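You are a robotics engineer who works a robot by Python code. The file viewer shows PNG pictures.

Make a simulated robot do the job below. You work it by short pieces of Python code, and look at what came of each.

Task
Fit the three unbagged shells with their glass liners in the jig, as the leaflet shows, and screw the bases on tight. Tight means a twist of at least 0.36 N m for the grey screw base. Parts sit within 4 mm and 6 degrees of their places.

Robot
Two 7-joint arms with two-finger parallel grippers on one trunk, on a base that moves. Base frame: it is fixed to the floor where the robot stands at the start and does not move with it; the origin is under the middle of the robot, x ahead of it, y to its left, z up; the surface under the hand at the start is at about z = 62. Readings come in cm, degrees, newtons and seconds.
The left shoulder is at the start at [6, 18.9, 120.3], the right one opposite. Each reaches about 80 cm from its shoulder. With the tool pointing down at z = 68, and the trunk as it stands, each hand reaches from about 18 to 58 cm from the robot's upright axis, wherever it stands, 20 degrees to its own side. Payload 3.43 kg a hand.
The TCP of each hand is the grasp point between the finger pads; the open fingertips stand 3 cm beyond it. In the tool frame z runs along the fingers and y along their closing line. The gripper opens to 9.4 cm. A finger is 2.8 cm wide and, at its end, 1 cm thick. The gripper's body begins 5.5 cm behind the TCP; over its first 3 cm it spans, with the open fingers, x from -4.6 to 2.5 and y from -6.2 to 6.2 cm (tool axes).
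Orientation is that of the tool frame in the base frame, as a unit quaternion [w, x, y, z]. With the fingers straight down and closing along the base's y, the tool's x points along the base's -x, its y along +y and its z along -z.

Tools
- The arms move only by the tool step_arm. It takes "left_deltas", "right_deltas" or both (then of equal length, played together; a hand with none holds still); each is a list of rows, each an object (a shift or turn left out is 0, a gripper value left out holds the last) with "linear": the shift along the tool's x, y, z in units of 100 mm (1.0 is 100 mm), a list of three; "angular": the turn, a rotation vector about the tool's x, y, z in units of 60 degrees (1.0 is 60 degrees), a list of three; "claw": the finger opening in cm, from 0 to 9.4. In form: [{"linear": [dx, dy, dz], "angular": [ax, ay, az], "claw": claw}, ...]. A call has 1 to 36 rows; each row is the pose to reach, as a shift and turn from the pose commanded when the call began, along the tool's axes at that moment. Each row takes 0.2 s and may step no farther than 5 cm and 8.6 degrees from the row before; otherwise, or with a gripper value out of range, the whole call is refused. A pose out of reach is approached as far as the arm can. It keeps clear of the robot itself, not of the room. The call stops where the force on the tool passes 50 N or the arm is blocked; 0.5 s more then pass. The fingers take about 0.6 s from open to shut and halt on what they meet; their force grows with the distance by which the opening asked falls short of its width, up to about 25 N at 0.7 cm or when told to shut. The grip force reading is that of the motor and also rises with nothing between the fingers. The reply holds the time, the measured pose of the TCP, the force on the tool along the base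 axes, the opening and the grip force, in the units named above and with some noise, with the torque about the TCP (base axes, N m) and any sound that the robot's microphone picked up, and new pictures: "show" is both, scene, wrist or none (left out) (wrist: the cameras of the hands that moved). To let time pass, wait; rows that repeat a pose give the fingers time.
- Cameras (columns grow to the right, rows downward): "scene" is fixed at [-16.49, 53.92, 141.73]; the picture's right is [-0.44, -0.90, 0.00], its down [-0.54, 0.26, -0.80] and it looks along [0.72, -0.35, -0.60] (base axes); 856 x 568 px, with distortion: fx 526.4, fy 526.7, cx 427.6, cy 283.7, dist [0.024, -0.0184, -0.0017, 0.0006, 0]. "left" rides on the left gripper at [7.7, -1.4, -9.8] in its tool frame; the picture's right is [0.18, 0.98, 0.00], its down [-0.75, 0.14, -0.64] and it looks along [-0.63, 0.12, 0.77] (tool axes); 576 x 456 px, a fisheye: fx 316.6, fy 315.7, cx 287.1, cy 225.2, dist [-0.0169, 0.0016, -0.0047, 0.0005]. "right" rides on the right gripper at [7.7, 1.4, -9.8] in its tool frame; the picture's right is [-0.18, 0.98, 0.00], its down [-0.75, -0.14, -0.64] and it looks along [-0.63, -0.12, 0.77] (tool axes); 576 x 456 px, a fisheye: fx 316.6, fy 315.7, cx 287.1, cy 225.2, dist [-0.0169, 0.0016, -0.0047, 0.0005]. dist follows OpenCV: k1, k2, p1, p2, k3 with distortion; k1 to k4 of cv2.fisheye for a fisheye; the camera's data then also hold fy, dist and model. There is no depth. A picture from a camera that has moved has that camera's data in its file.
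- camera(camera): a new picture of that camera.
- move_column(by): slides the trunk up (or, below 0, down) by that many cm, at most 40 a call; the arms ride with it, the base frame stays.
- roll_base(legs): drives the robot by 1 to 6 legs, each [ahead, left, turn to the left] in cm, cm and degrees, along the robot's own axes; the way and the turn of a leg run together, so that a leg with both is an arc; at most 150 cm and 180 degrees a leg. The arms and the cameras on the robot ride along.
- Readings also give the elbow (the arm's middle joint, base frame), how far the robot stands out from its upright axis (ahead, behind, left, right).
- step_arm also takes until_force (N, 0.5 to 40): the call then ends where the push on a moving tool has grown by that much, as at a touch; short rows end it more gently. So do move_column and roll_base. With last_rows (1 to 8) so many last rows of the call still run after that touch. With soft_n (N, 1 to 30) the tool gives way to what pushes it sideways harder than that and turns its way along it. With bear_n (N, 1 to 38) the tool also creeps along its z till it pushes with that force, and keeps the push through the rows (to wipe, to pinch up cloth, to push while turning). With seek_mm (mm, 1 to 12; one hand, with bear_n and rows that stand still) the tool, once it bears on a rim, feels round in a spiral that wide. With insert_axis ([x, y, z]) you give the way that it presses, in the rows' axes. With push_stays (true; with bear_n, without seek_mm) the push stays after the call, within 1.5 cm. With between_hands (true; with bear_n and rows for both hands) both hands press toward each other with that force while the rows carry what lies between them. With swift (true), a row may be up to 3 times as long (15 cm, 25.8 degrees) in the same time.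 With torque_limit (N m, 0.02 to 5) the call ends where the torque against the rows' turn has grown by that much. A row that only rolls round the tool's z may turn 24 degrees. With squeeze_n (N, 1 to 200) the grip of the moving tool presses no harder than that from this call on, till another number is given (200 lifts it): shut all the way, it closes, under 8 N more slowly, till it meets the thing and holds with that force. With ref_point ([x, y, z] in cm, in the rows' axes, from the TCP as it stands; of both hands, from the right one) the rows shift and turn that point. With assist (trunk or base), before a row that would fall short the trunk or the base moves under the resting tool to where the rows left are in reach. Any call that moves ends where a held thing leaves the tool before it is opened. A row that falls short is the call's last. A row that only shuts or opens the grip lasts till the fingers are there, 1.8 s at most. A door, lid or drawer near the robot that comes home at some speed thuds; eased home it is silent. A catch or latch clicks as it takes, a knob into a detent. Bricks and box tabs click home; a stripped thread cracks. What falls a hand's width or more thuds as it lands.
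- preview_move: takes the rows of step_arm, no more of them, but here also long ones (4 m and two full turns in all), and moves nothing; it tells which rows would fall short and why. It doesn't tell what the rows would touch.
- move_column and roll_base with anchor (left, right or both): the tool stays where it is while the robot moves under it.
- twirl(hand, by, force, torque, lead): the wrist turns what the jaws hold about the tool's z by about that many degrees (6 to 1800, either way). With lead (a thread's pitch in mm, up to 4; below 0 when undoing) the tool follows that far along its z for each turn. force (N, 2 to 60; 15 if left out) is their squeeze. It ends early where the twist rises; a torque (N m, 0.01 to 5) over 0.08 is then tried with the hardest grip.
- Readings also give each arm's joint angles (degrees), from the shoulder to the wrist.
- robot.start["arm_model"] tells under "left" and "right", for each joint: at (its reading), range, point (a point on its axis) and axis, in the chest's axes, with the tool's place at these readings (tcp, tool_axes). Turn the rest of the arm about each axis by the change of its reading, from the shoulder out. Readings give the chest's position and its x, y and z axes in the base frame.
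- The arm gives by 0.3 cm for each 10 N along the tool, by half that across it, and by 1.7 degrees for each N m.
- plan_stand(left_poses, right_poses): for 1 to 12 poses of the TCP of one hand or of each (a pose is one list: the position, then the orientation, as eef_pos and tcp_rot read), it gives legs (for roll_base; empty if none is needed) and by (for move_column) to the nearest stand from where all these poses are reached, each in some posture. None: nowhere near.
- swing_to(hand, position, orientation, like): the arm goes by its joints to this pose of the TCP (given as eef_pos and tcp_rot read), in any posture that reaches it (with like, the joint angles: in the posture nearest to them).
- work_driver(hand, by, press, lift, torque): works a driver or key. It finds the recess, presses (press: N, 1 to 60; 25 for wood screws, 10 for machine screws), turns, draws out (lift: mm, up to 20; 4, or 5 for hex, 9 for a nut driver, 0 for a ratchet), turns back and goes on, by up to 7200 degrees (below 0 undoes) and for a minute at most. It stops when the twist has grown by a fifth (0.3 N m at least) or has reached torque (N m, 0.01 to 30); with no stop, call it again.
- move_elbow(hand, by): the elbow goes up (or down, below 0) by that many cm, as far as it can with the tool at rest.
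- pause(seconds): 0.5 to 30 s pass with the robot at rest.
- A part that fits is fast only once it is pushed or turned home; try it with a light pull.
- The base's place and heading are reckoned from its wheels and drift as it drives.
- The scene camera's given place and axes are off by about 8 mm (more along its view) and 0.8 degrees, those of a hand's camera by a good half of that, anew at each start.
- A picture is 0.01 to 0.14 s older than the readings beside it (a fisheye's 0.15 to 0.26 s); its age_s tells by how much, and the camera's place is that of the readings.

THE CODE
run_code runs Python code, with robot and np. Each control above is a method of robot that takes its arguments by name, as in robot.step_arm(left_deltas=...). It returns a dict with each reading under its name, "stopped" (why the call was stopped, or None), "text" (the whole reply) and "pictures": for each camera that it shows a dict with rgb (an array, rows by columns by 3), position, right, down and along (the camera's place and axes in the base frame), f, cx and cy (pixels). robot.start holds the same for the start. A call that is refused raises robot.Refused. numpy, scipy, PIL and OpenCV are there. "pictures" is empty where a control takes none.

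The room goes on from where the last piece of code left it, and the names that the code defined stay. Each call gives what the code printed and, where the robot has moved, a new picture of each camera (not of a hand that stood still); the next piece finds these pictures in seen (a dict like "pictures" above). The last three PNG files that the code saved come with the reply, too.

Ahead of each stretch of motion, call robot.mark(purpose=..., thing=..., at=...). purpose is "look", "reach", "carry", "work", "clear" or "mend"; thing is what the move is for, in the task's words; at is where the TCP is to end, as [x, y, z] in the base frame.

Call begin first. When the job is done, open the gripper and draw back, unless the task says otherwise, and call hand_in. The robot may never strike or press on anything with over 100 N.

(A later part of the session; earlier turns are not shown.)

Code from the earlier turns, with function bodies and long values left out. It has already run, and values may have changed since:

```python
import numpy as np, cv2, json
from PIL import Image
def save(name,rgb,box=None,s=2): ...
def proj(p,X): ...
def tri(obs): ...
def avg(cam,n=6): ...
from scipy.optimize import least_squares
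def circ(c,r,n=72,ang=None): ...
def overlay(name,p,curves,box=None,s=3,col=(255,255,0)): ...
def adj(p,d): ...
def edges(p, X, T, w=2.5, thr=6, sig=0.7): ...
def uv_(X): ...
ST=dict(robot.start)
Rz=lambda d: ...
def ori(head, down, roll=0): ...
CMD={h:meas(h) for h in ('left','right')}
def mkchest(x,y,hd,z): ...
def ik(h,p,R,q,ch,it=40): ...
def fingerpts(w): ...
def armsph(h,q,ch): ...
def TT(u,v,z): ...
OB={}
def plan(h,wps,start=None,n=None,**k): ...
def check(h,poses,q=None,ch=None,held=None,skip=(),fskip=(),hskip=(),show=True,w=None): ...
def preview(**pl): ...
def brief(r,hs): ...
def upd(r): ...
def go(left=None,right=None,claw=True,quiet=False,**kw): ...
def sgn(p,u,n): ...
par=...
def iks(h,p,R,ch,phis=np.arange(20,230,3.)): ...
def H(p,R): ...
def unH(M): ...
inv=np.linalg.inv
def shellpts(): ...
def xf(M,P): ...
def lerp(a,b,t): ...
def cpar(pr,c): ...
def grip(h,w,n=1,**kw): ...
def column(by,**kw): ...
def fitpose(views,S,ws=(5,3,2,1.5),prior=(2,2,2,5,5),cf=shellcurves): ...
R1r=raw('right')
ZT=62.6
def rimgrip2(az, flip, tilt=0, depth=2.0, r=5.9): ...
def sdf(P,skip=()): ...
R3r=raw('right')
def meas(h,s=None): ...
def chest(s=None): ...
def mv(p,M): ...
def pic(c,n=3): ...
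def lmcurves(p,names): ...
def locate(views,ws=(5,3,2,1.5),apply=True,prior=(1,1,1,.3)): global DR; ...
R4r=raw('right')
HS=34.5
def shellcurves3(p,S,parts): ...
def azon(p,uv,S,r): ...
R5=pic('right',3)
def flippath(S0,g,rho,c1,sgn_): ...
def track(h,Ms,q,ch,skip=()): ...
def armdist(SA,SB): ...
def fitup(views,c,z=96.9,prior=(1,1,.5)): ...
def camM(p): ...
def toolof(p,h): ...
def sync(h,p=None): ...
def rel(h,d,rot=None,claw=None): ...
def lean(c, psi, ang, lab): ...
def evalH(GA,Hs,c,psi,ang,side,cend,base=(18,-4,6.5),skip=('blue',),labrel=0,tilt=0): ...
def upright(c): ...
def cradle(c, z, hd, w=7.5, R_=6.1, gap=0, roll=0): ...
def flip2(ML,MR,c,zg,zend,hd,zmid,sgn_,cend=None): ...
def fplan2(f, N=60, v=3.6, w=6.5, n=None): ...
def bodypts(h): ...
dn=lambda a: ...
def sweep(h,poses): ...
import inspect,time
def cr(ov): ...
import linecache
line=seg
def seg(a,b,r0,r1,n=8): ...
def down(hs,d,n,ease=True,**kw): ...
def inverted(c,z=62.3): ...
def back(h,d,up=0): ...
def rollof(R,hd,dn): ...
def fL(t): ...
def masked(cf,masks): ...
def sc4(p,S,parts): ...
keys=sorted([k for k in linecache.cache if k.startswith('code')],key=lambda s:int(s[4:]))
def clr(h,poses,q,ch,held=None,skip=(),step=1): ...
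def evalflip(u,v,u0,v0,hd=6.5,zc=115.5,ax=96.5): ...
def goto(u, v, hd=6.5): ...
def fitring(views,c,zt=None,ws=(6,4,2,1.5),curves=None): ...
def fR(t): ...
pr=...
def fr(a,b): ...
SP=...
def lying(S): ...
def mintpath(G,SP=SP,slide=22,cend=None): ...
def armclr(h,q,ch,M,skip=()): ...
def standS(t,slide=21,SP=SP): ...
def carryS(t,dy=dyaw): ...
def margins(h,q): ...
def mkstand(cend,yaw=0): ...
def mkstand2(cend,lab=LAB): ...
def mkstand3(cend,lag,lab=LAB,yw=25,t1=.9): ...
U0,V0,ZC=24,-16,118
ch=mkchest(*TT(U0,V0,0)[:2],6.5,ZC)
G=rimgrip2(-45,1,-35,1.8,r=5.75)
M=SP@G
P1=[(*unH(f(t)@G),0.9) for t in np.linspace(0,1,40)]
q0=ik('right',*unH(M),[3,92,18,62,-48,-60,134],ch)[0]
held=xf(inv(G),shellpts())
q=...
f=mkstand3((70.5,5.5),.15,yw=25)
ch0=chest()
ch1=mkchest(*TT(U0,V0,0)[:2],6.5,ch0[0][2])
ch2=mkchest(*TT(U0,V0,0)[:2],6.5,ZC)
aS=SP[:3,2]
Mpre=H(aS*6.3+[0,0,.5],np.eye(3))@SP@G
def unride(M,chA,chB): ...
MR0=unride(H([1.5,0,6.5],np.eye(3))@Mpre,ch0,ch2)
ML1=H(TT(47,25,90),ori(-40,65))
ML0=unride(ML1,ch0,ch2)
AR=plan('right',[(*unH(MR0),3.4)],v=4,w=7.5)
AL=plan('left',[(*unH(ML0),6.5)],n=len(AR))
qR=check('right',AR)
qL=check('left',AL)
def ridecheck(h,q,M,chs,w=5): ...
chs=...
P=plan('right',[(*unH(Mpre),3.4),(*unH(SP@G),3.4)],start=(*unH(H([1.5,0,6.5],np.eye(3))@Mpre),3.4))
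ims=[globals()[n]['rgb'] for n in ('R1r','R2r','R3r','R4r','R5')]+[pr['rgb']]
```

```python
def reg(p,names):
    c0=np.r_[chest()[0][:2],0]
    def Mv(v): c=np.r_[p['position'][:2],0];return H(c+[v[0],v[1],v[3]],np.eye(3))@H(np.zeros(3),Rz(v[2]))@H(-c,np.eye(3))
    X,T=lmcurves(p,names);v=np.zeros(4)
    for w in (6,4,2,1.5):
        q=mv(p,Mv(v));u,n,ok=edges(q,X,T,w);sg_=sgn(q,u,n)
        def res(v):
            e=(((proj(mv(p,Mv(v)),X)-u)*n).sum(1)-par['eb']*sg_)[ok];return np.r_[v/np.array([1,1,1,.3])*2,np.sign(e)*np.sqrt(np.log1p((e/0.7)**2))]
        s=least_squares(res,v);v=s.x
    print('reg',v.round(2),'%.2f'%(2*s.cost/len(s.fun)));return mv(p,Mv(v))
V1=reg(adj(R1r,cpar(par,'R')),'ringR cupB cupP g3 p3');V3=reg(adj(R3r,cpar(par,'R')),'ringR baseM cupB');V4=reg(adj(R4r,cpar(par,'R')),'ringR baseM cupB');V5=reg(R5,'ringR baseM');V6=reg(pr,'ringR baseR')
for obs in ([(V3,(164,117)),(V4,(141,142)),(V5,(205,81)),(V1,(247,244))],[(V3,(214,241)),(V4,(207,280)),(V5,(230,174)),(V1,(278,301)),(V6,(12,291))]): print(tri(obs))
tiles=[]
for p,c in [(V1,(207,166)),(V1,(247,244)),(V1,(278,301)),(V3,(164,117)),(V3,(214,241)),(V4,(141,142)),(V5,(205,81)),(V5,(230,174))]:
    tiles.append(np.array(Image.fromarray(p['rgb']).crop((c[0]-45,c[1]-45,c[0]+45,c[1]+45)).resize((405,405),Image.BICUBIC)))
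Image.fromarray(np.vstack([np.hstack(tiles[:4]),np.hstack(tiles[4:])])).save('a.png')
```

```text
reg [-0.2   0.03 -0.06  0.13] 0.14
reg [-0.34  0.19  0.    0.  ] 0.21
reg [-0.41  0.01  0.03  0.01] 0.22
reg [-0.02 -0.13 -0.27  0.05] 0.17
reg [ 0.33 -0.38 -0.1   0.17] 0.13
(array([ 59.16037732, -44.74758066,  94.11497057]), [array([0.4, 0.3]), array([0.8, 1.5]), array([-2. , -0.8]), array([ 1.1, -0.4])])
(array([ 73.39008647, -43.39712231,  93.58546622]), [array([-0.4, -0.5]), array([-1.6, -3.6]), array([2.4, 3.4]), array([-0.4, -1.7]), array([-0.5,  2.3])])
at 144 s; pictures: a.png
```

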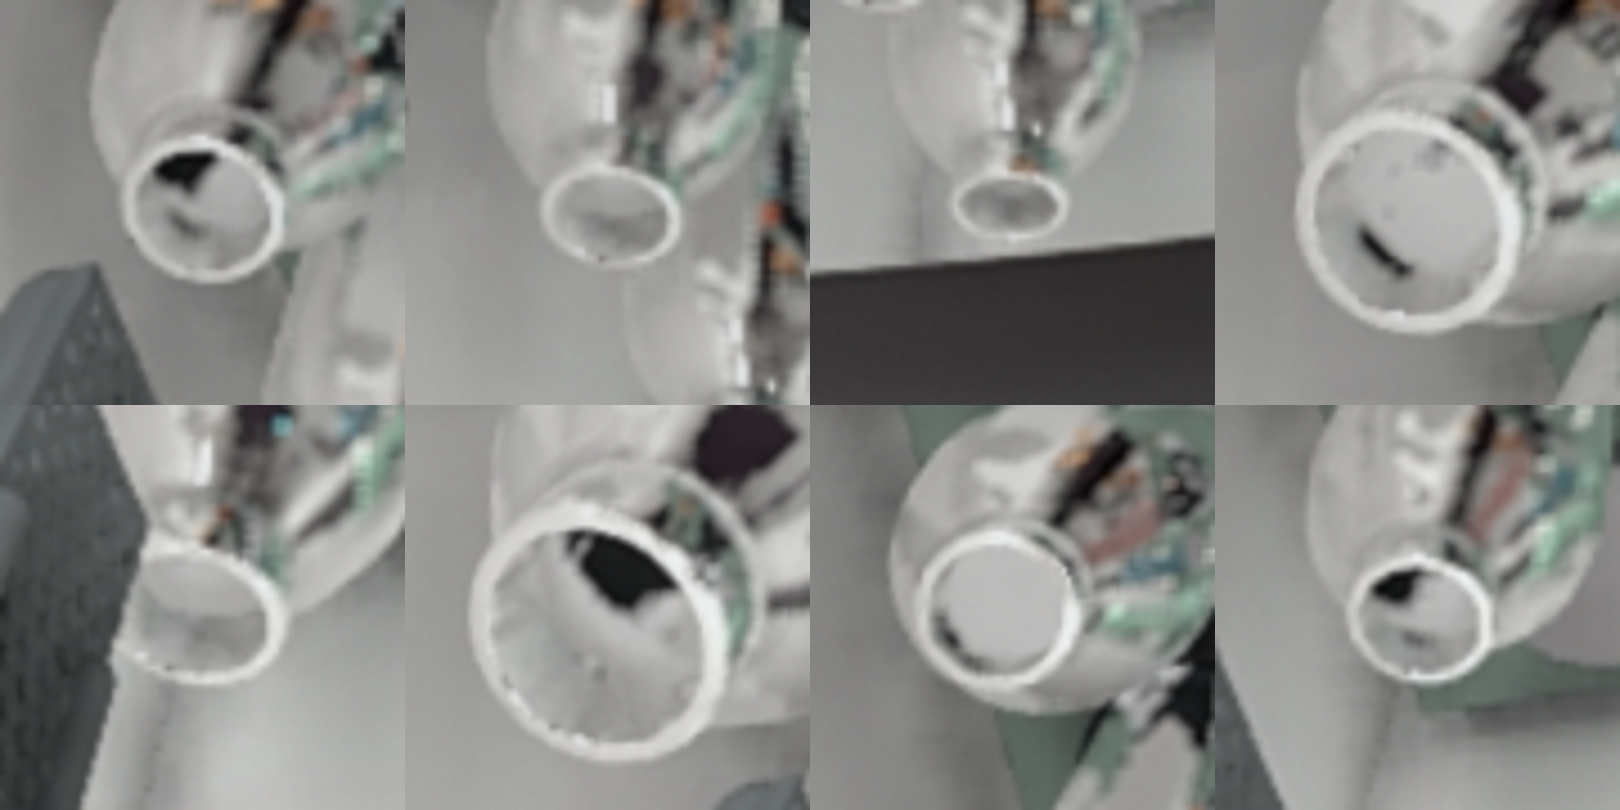

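```python
LIN={1:np.array([45.2,-46.3]),2:np.array([59.2,-44.8]),3:np.array([73.3,-43.3])}
for i,c in LIN.items(): OB['lin%d'%i]=[(*c,5.5,ZT,87),(*c,4.4,86,90.5),(*c,2.5,89,94.5)];OB['rack%d'%i]=[(*c,5.9,ZT,71)]
G=rimgrip2(-45,1,-35,1.8,r=5.45)
Mpre=SP@G@H([0,0,-6.8],np.eye(3));Mhi=H([2.2,3.0,6.5],np.eye(3))@Mpre
MR0=unride(Mhi,ch0,ch2)
AR=plan('right',[(*unH(MR0),3.6)],v=4,w=7.5);AL=plan('left',[(*unH(ML0),6.5)],n=len(AR))
qR=check('right',AR);qL=check('left',AL);preview(left=AL,right=AR)
print(ridecheck('right',qR,MR0,chs),ridecheck('left',qL,ML0,chs))
P=plan('right',[(*unH(Mpre),3.6),(*unH(SP@G),3.6)],start=(*unH(Mhi),3.6));check('right',P,q=qR,ch=ch2,fskip=('mintL',))
for ph in (155,165,175):
    for nm,M in (('hi',Mhi),('pre',Mpre),('pinch',SP@G)):
        L=iks('right',*unH(M),ch2,np.array([ph]));print(ph,nm,(L[0][1].round(0),armclr('right',L[0][1],ch2,M,skip=('mintL',))) if L else None)
```

```text
right n 15 ikerr 0.02 qend [  5.  88.  -6. 102. -48. -69. 126.] qmin [  5.  67. -10. 102. -73. -69.  12.] qmax [ 15.  88.   2. 109. -11.  -9. 126.] 
    [(('body', 'pinkJ'), (6.4, 1)), (('fing', 'pinkJ'), (8.1, 0)), (('arm', 'pinkJ'), (9.1, 14)), (('fing', 'leaflet'), (10.8, 14)), (('body', 'blueJ'), (13.9, 0))]
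left n 15 ikerr 0.02 qend [  68.   45.   11.  123. -118.  -26.    4.] qmin [  31.   45.    1.   68. -125.  -94.    4.] qmax [  68.  101.   11.  123. -118.  -26.   10.] 
    [(('body', 'tableL'), (13.4, 0)), (('arm', 'tableL'), (19.1, 0)), (('body', 'leaflet'), (21.2, 0)), (('fing', 'leaflet'), (21.9, 0)), (('fing', 'tableL'), (24.1, 0))]
every row is in reach
(3.1, 'body', 'mintL', 19) (20.9, 'body', 'baseL', 19)
right n 7 ikerr 0.01 qend [  3. 107.  -9.  79. -48. -64. 132.] qmin [  3.  89.  -9.  79. -52. -70. 123.] qmax [ 10. 107.  -5. 102. -48. -64. 132.] 
    [(('body', 'mintL'), (1.6, 6)), (('arm', 'lin3'), (2.8, 3)), (('arm', 'lin2'), (3.1, 2)), (('arm', 'blueJ'), (4.7, 2)), (('arm', 'mintL'), (5.4, 6))]
155 hi (array([  5.,  51.,  92.,  12., 118.,  52., -27.]), (2.2, 'blueJ'))
155 pre (array([ 11.,  72.,  89.,  -6., 112.,  54., -25.]), (-0.0, 'blueJ'))
155 pinch (array([  2.,  85.,  64.,   6., 121.,  51., -27.]), (-2.1, 'blueJ'))
165 hi (array([  5.,  53.,  74.,  39., -56., -57., 143.]), (3.9, 'blueJ'))
165 pre (array([ 11.,  68.,  76.,  21., -61., -58., 144.]), (2.0, 'blueJ'))
165 pinch (array([  2.,  85.,  48.,  33., -53., -56., 142.]), (1.1, 'blueJ'))
175 hi (array([  5.,  62.,  47.,  66., -51., -63., 134.]), (4.8, 'lin3'))
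175 pre (array([ 11.,  73.,  54.,  48., -57., -63., 134.]), (2.8, 'lin2'))
175 pinch (array([  2.,  98.,  11.,  67., -48., -63., 133.]), (4.4, 'blueJ'))
at 144 s; pictures: scene
```

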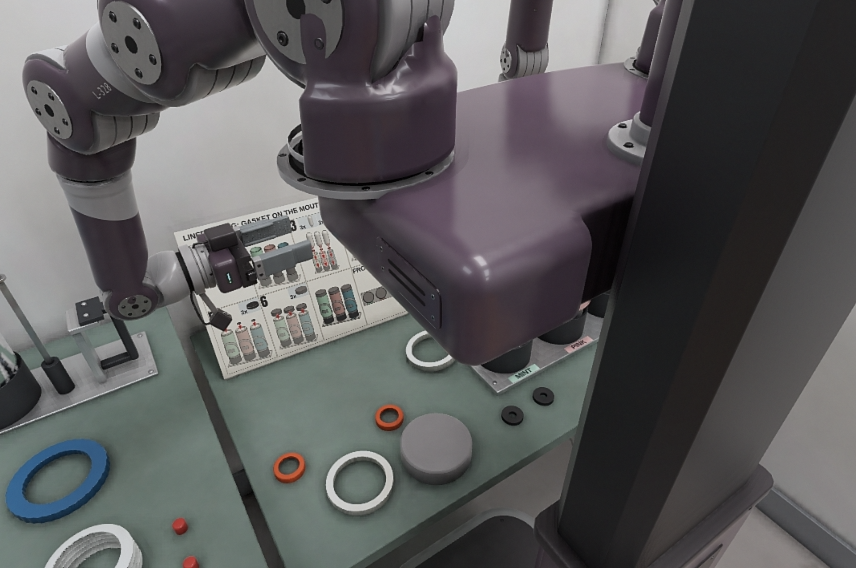

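```python
robot.mark(purpose='mend',thing='mint shell',at=[float(x) for x in (SP@G)[:3,3]])
r=go(left=AL,right=AR)
qR=np.array(ST['right_joint angles']);c_=chest()
MRn=H(*meas('right'));ch1=mkchest(*TT(U0,V0,0)[:2],6.5,c_[0][2])
rc=ridecheck('right',qR,MRn,[(lerp(c_[0],ch1[0],t),ch1[1]) for t in np.linspace(0,1,12)]);print(rc)
if rc[0]>2:
    r=goto(U0,V0)
    pl=pic('left',4);pr=pic('right',4);ps=pic('scene',3)
```

```text
t 147.7 stopped: None
  left [34.41, 64.89, 106.93] F [-0.6, 0.2, -0.5] T [-0.02, 0.01, -0.02] w 6.53 g 0.0 q [68.8, 43.7, 12.8, 121.7, -119.2, -25.8, 4.3]
  right [69.93, 18.35, 98.92] F [-0.2, 0.3, 0.0] T [0.0, 0.03, 0.03] w 3.61 g 0.1 q [5.7, 86.5, -3.2, 100.9, -48.2, -68.7, 125.6]
  | left joints allow a turn about the tool's z of: [200.0, -170.0]
  | right joints allow a turn about the tool's z of: [40.0, -300.0]
(6.0, 'arm', 'pinkJ', 3)
t 150.7 stopped: None
  left [44.28, 28.36, 106.67] F [0.5, 0.8, 0.6] T [0.02, 0.0, 0.02] w 6.53 g 0.0 q [68.8, 43.7, 12.9, 121.7, -119.2, -25.8, 4.2]
  right [79.24, -18.53, 98.77] F [-0.2, -0.4, 1.0] T [0.0, 0.01, 0.0] w 3.61 g 0.1 q [5.8, 86.5, -3.2, 100.8, -48.4, -68.7, 125.8]
[25.8, -14.92, 6.0] [25.8, -14.62, 135.18] [57.3, 26.2, 53.3, 27.9]
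at 151 s; pictures: scene, right, left
```

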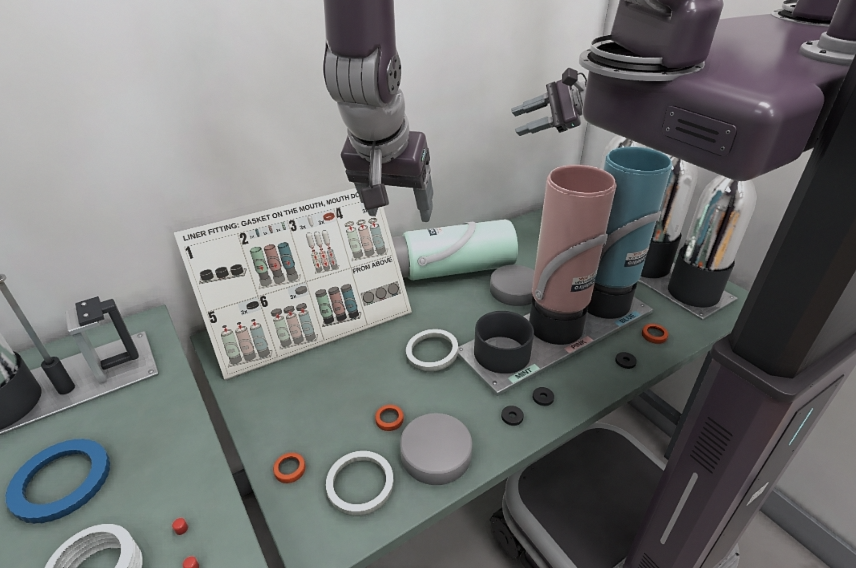

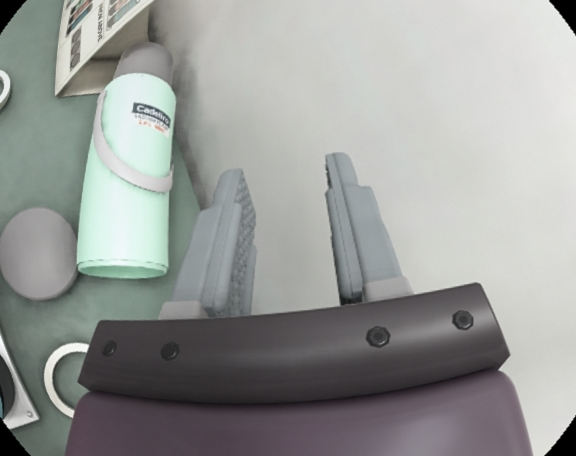

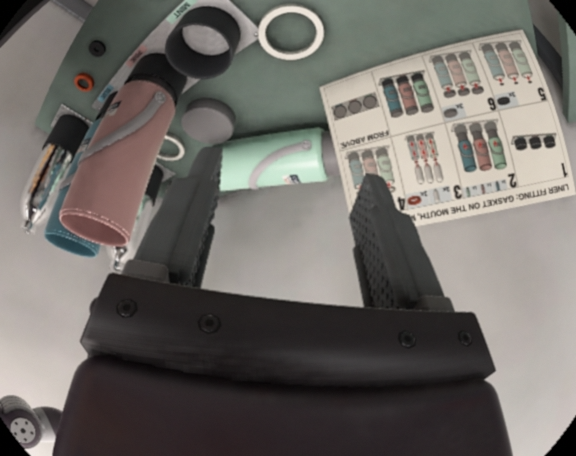

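```python
v=locate([(pl,'cupM ringM baseM g3 p3'),(pr,'baseM')])
pl=pic('left',4);pr=pic('right',4);sync('left',pl);sync('right',pr)
print(uv_(chest()[0]))
ms={id(ps):lambda u:u[:,0]>408,id(pl):lambda u:(u[:,0]>226)&(u[:,0]<326)}
cf=masked(shellcurves3,ms)
SP1=fitpose([(ps,'body endN'),(pr,'body cap sh'),(pl,'body sh')],SP,ws=(7,5,3,2),prior=(.2,2,2,3,.3),cf=cf)
print(xf(SP1,[[0,0,0],[0,0,HS]]).round(2),xf(SP,[[0,0,0],[0,0,HS]]).round(2))
overlay('a.png',pr,[shellcurves3(pr,SP1,'body cap sh')[0],xf(SP1,circ((0,0,HS),5.85)),lmcurves(pr,'baseM')[0]],(0,20,240,320),4)
overlay('b.png',ps,[shellcurves3(ps,SP1,'body cap sh endN')[0]],(380,200,540,310),7)
```

```text
drift x,y,yaw,z [-0.18  0.53 -0.43  0.46] cost/pt 0.60 230
[ 23.8 -16.8]
fit [-0.94 -0.9   0.62 -0.51 -0.73] cost/pt 0.62 n 184
[[ 85.44  17.54  67.93]
 [ 77.26 -15.97  67.52]] [[ 84.71  18.36  68.88]
 [ 76.83 -15.23  68.9 ]]
at 151 s; pictures: a.png, b.png
```

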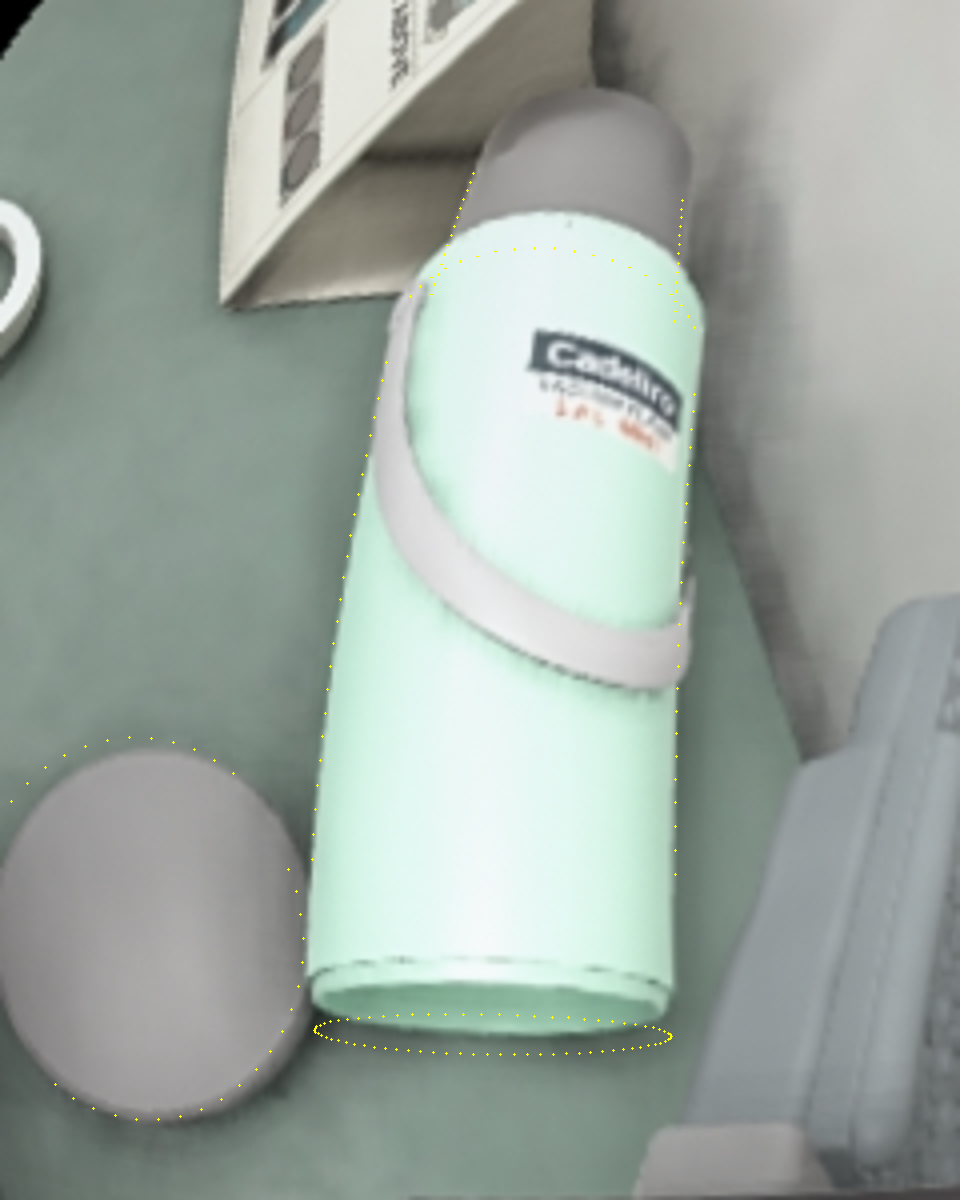

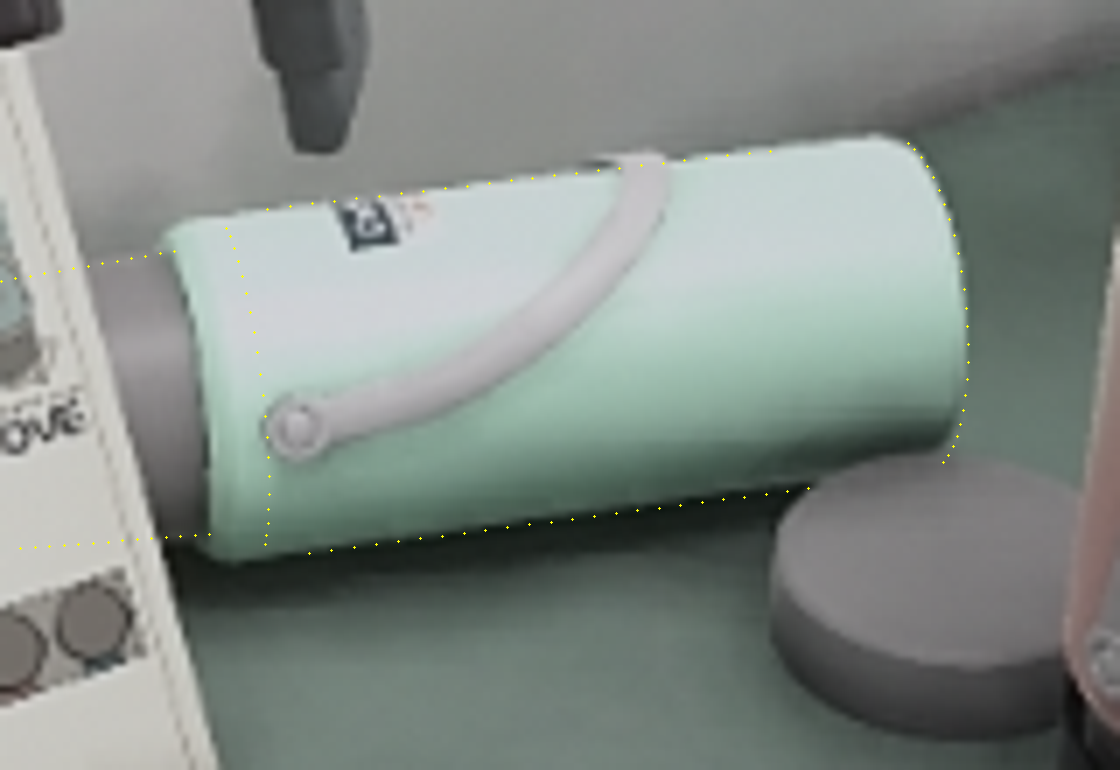

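```python
qR=np.array(ST['right_joint angles']);c_=chest();dz=ZC-c_[0][2]
print(ridecheck('right',qR,H(*CMD['right']),[(c_[0]+[0,0,dz*t],c_[1]) for t in np.linspace(0,1,8)]),dz)
r=column(float(dz))
pl=pic('left',4);pr=pic('right',4);ps=pic('scene',3);sync('left',pl);sync('right',pr)
SP1=SP1@H([0,0,-.8],np.eye(3))
save('a.png',pr['rgb'],s=2)
overlay('b.png',pr,[shellcurves3(pr,SP1,'body cap sh inN outF')[0],lmcurves(pr,'baseM')[0]],None,2)
```

```text
(3.1, 'body', 'mintL', 7) -17.17999999999998
t 153.3 stopped: None
  left [44.32, 28.4, 89.64] F [-0.3, 0.5, 0.0] T [-0.02, -0.04, 0.0] w 6.53 g 0.2 q [68.7, 43.1, 14.2, 120.7, -119.4, -25.9, 4.6]
  right [79.25, -18.42, 81.66] F [-1.1, -0.4, 0.4] T [0.02, -0.02, 0.0] w 3.61 g 0.0 q [5.8, 86.3, -2.5, 100.3, -48.4, -68.6, 125.8]
[25.78, -14.64, 118.05]
at 153 s; pictures: scene, right, left, a.png, b.png
```

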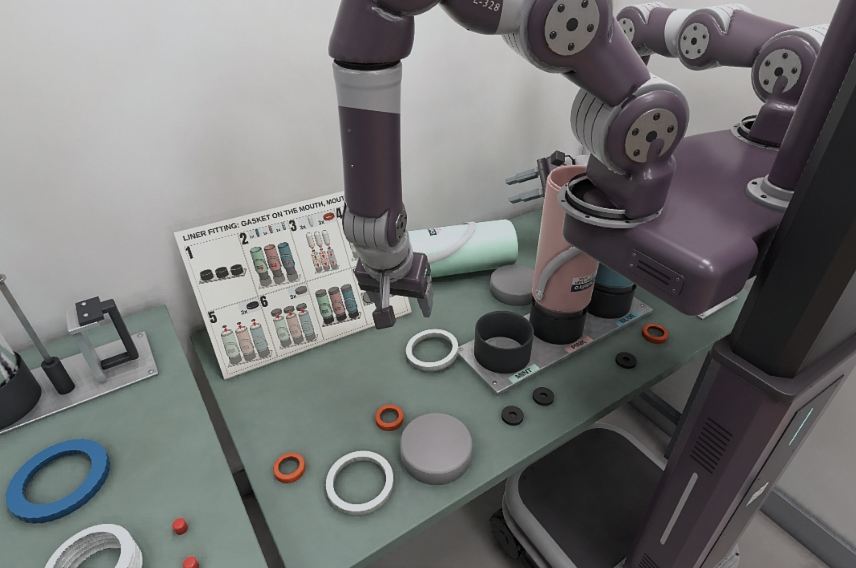

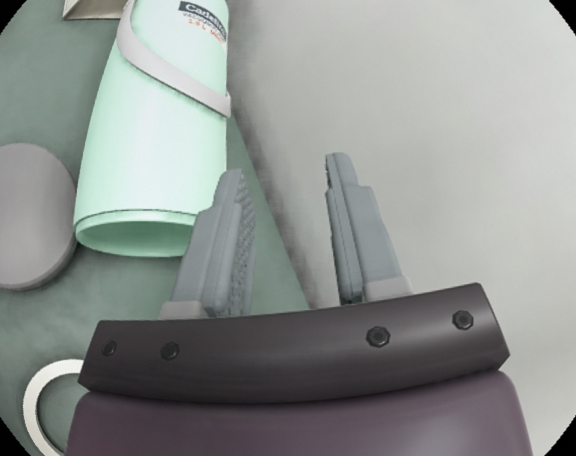

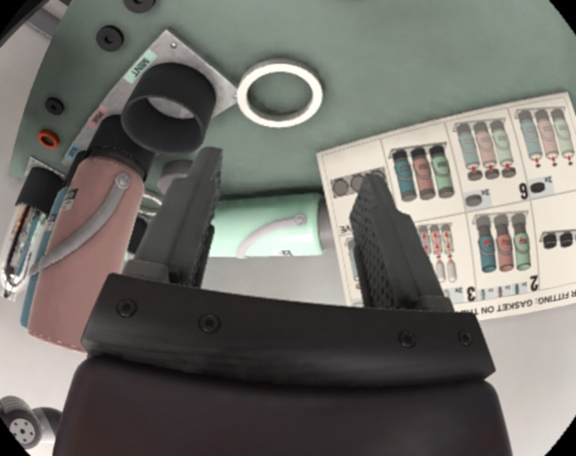

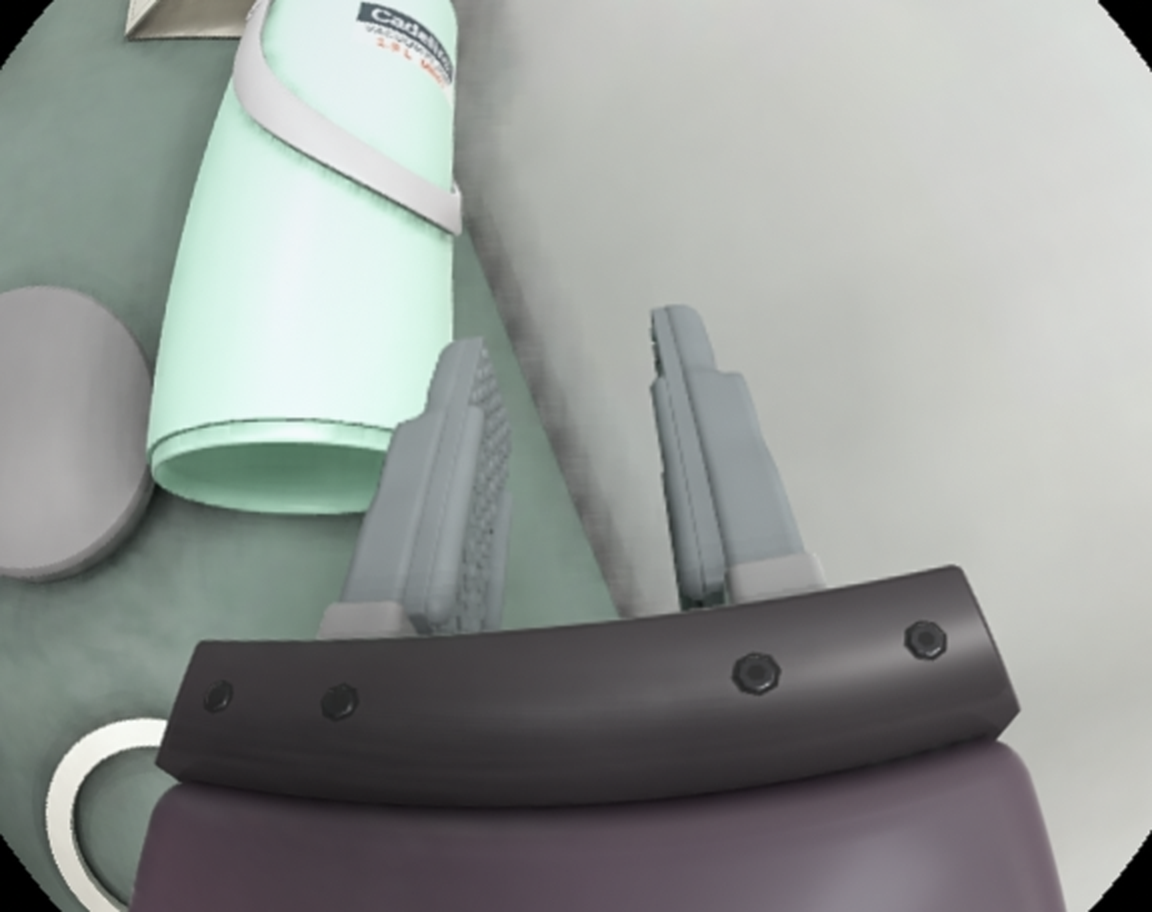

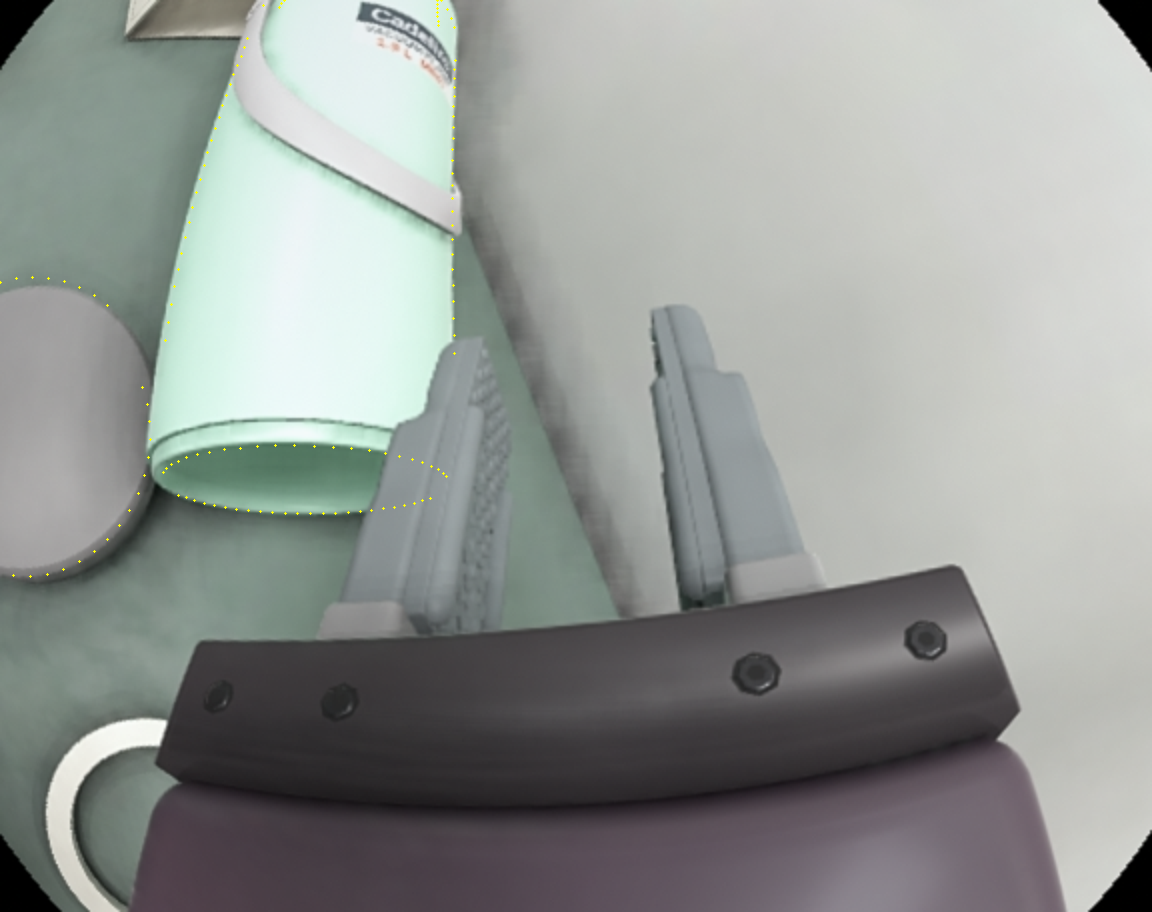

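```python
ms={id(pr):lambda u:~((u[:,0]>185)&(u[:,1]>165))&~((u[:,1]>85)&(u[:,1]<122)&(u[:,0]>200))&~((u[:,1]<60)&(u[:,0]<140))}
cf=masked(shellcurves3,ms)
SP2=fitpose([(pr,'body inN outF')],SP1,ws=(4,3,2),prior=(.5,1,1,1,.5),cf=cf)
print(xf(SP2,[[0,0,0],[0,0,HS]]).round(2))
z=SP2[:3,2].copy();z[2]=0;z/=np.linalg.norm(z);x=np.array([0,0,1.]);rim=xf(SP2,[[0,0,HS]])[0];SP=H(rim-z*HS,np.c_[x,np.cross(z,x),z])
print('label',azon(pr,(181,5),SP,6.15),azon(pr,(226,36),SP,6.15),'knob',azon(pl,(300,220),SP,6.75),azon(ps,(422,260.5),SP,6.75))
Mpre=SP@G@H([0,0,-6.2],np.eye(3))
A=plan('right',[(*unH(H([.6,.6,2.2],np.eye(3))@Mpre),3.6),(*unH(Mpre),3.6)],v=2.5);check('right',A,fskip=('mintL',));preview(right=A)
r=go(right=A)
pr=pic('right',4);print(armclr('right',np.array(ST['right_joint angles']),chest(),H(*meas('right')),skip=('mintL',)))
overlay('b.png',pr,[shellcurves3(pr,SP,'body inN outF')[0]],(60,0,460,330),3)
```

```text
fit [ 0.2  -0.04  0.07 -0.5   0.3 ] cost/pt 0.08 n 68
[[ 85.65  18.25  68.15]
 [ 77.18 -15.2   67.91]]
label (np.float64(10.5), np.float64(13.9)) (np.float64(-51.7), np.float64(13.5)) knob (np.float64(69.7), np.float64(10.6)) (np.float64(69.3), np.float64(10.6))
right n 6 ikerr 0.01 qend [  7. 100.  -3.  87. -49. -69. 126.] qmin [  6.  87.  -3.  87. -49. -69. 126.] qmax [  7. 100.  -3.  99. -48. -68. 126.] 
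    [(('arm', 'lin3'), (3.0, 1)), (('arm', 'lin2'), (3.5, 5)), (('arm', 'blueJ'), (4.7, 5)), (('body', 'blueJ'), (6.7, 5)), (('body', 'mintL'), (7.0, 3))]
every row is in reach
t 155.0 stopped: None
  right [77.83, -19.19, 73.82] F [0.6, 0.4, -1.3] T [0.05, -0.03, 0.07] w 3.61 g 0.1 q [7.1, 100.6, -2.0, 85.7, -49.8, -69.7, 126.7]
  | right joints allow a turn about the tool's z of: [40.0, -300.0]
(2.9, 'lin3')
at 155 s; pictures: scene, right, b.png
```

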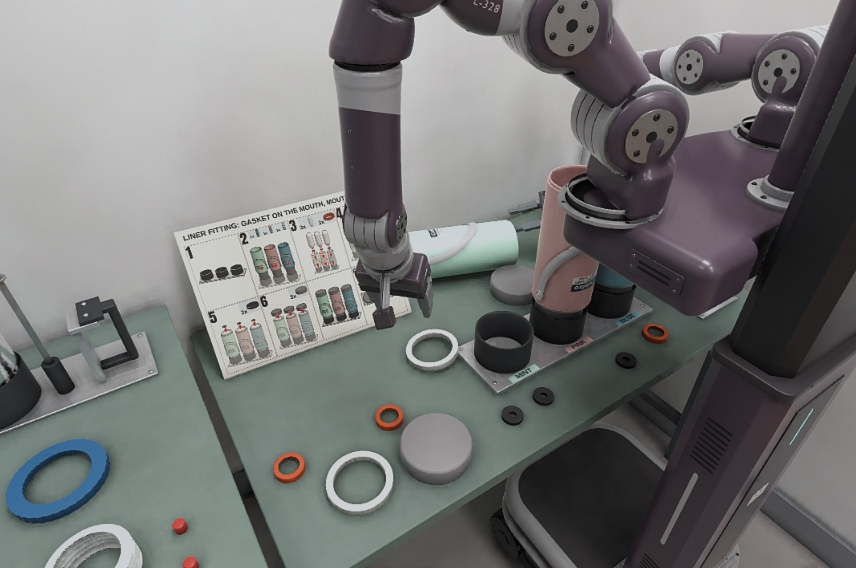

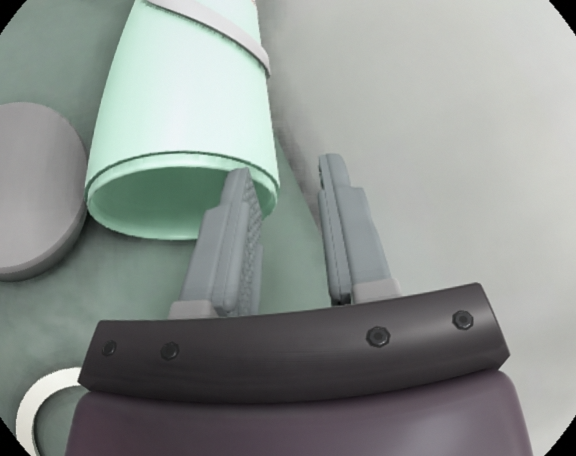

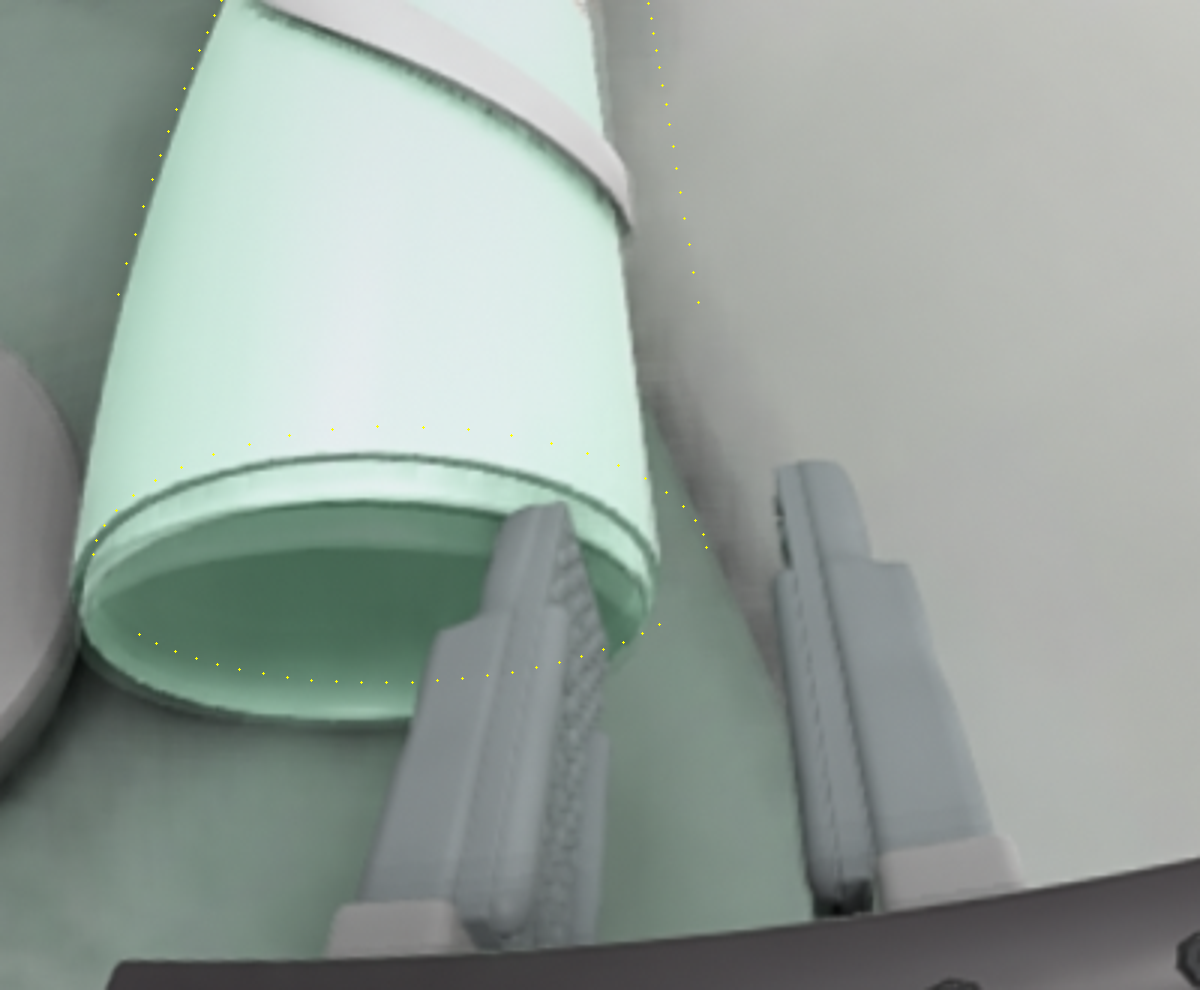

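```python
print(Mpre[:3,3],CMD['right'][0],meas('right')[0],toolof(pr,'right')[:3,3])
pr2=pic('right',4);print(toolof(pr2,'right')[:3,3],np.abs(pr2['rgb'].astype(float)-pr['rgb']).mean())
ps2=pic('scene',3);print(np.abs(ps2['rgb'].astype(float)-ps['rgb'])[220:280,410:500].mean())
overlay('b.png',pr2,[shellcurves3(pr2,SP,'body inN outF')[0],lmcurves(pr2,'baseM ringR')[0]],(0,0,460,456),2.4)
```

```text
[ 77.66986235 -18.70377403  74.28042988] [ 77.66986235 -18.70377403  74.28042988] [ 77.56757049 -18.87806751  73.82      ] [ 78.05409945 -18.77892134  73.82160321]
[ 78.05409945 -18.77892134  73.82160321] 1.1685956790123457
5.953518518518519
at 155 s; pictures: b.png
```

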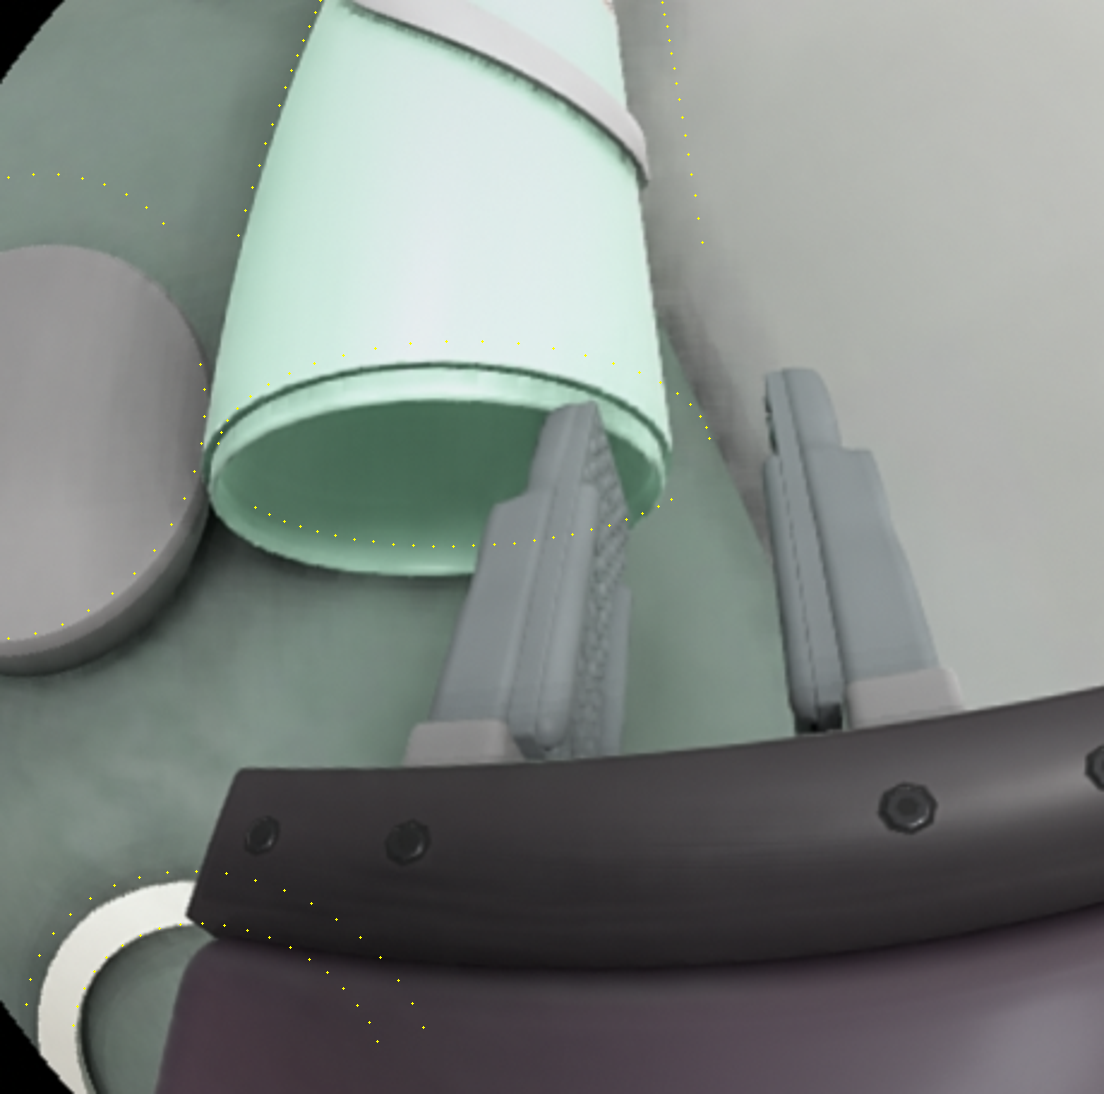

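```python
print(pr2.get('age_s'))
r=robot.pause(seconds=0.5);upd(r);brief(r,('right',));print(chest()[0])
pr=pic('right',4);print(toolof(pr,'right')[:3,3],np.abs(pr2['rgb'].astype(float)-pr['rgb']).mean(),pr.get('age_s'))
overlay('b.png',pr,[shellcurves3(pr,SP,'body inN outF')[0],lmcurves(pr,'baseM ringR')[0]],(0,0,460,456),2.4)
```

```text
0.249
t 155.6 stopped: None
  right [78.01, -18.99, 74.08] F [0.0, -0.2, 0.5] T [-0.02, 0.0, 0.02] w 3.61 g 0.0 q [6.7, 99.9, -2.0, 86.3, -49.0, -68.8, 125.7]
[ 25.34432213 -14.04004823 118.03      ]
[ 77.87762077 -18.8198335   74.00981782] 11.941943073830409 0.258
at 156 s; pictures: scene, b.png
```

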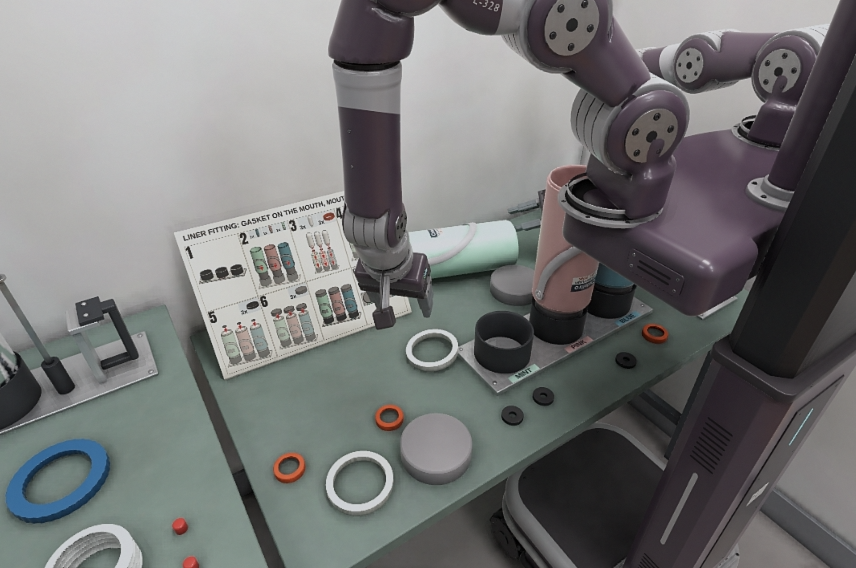

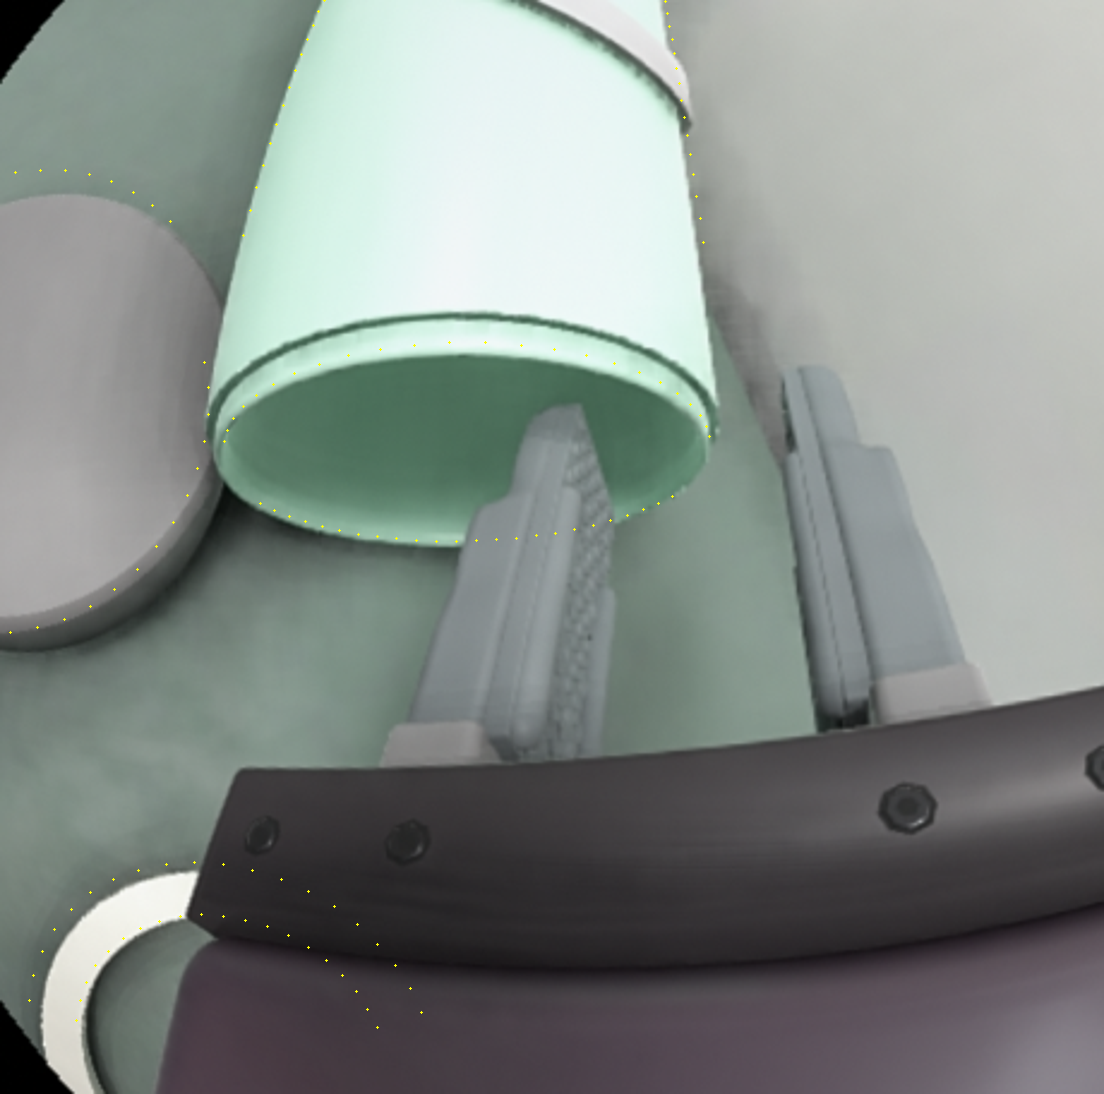

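```python
sync('right',pr)
ms={id(pr):lambda u:~((u[:,0]>190)&(u[:,0]<262)&(u[:,1]>165))&~((u[:,1]<60)&(u[:,0]>250))}
SP2=fitpose([(pr,'body inN outF')],SP,ws=(6,4,2),prior=(.5,1,1,.5,.3),cf=masked(shellcurves3,ms));print(xf(SP2,[[0,0,0],[0,0,HS]]).round(2))
z=SP2[:3,2].copy();z[2]=0;z/=np.linalg.norm(z);x=np.array([0,0,1.]);rim=xf(SP2,[[0,0,HS]])[0];SP=H(rim-z*HS,np.c_[x,np.cross(z,x),z])
A=line('right',unH(SP@G),6);A=[(p,R,3.6) for p,R,c in A]
r=go(right=A,quiet=True);print(r['right_wrist_force'],r['right_joint angles']);r=grip('right',0,3)
pr=pic('right',4);ps=pic('scene',3);pl=pic('left',3)
overlay('b.png',pr,[shellcurves3(pr,SP,'body inN outF')[0]],(0,0,460,456),2.4)
```

```text
fit [-0.13  0.11  0.11  0.12 -0.12] cost/pt 0.23 n 61
[[ 85.52  18.16  67.78]
 [ 77.11 -15.3   67.71]]
[-0.5, 0.5, 0.1] [-0.2, 107.7, -5.6, 72.4, -45.5, -62.4, 133.2]
t 158.1 stopped: None
  right [81.36, -14.74, 71.57] F [1.0, -0.1, 3.2] T [0.17, -0.02, -0.18] w 1.29 g 25.0 q [-0.1, 107.7, -5.5, 72.4, -45.4, -62.8, 133.2]
  | right joints allow a turn about the tool's z of: [30.0, -300.0]
at 158 s; pictures: scene, right, b.png
```

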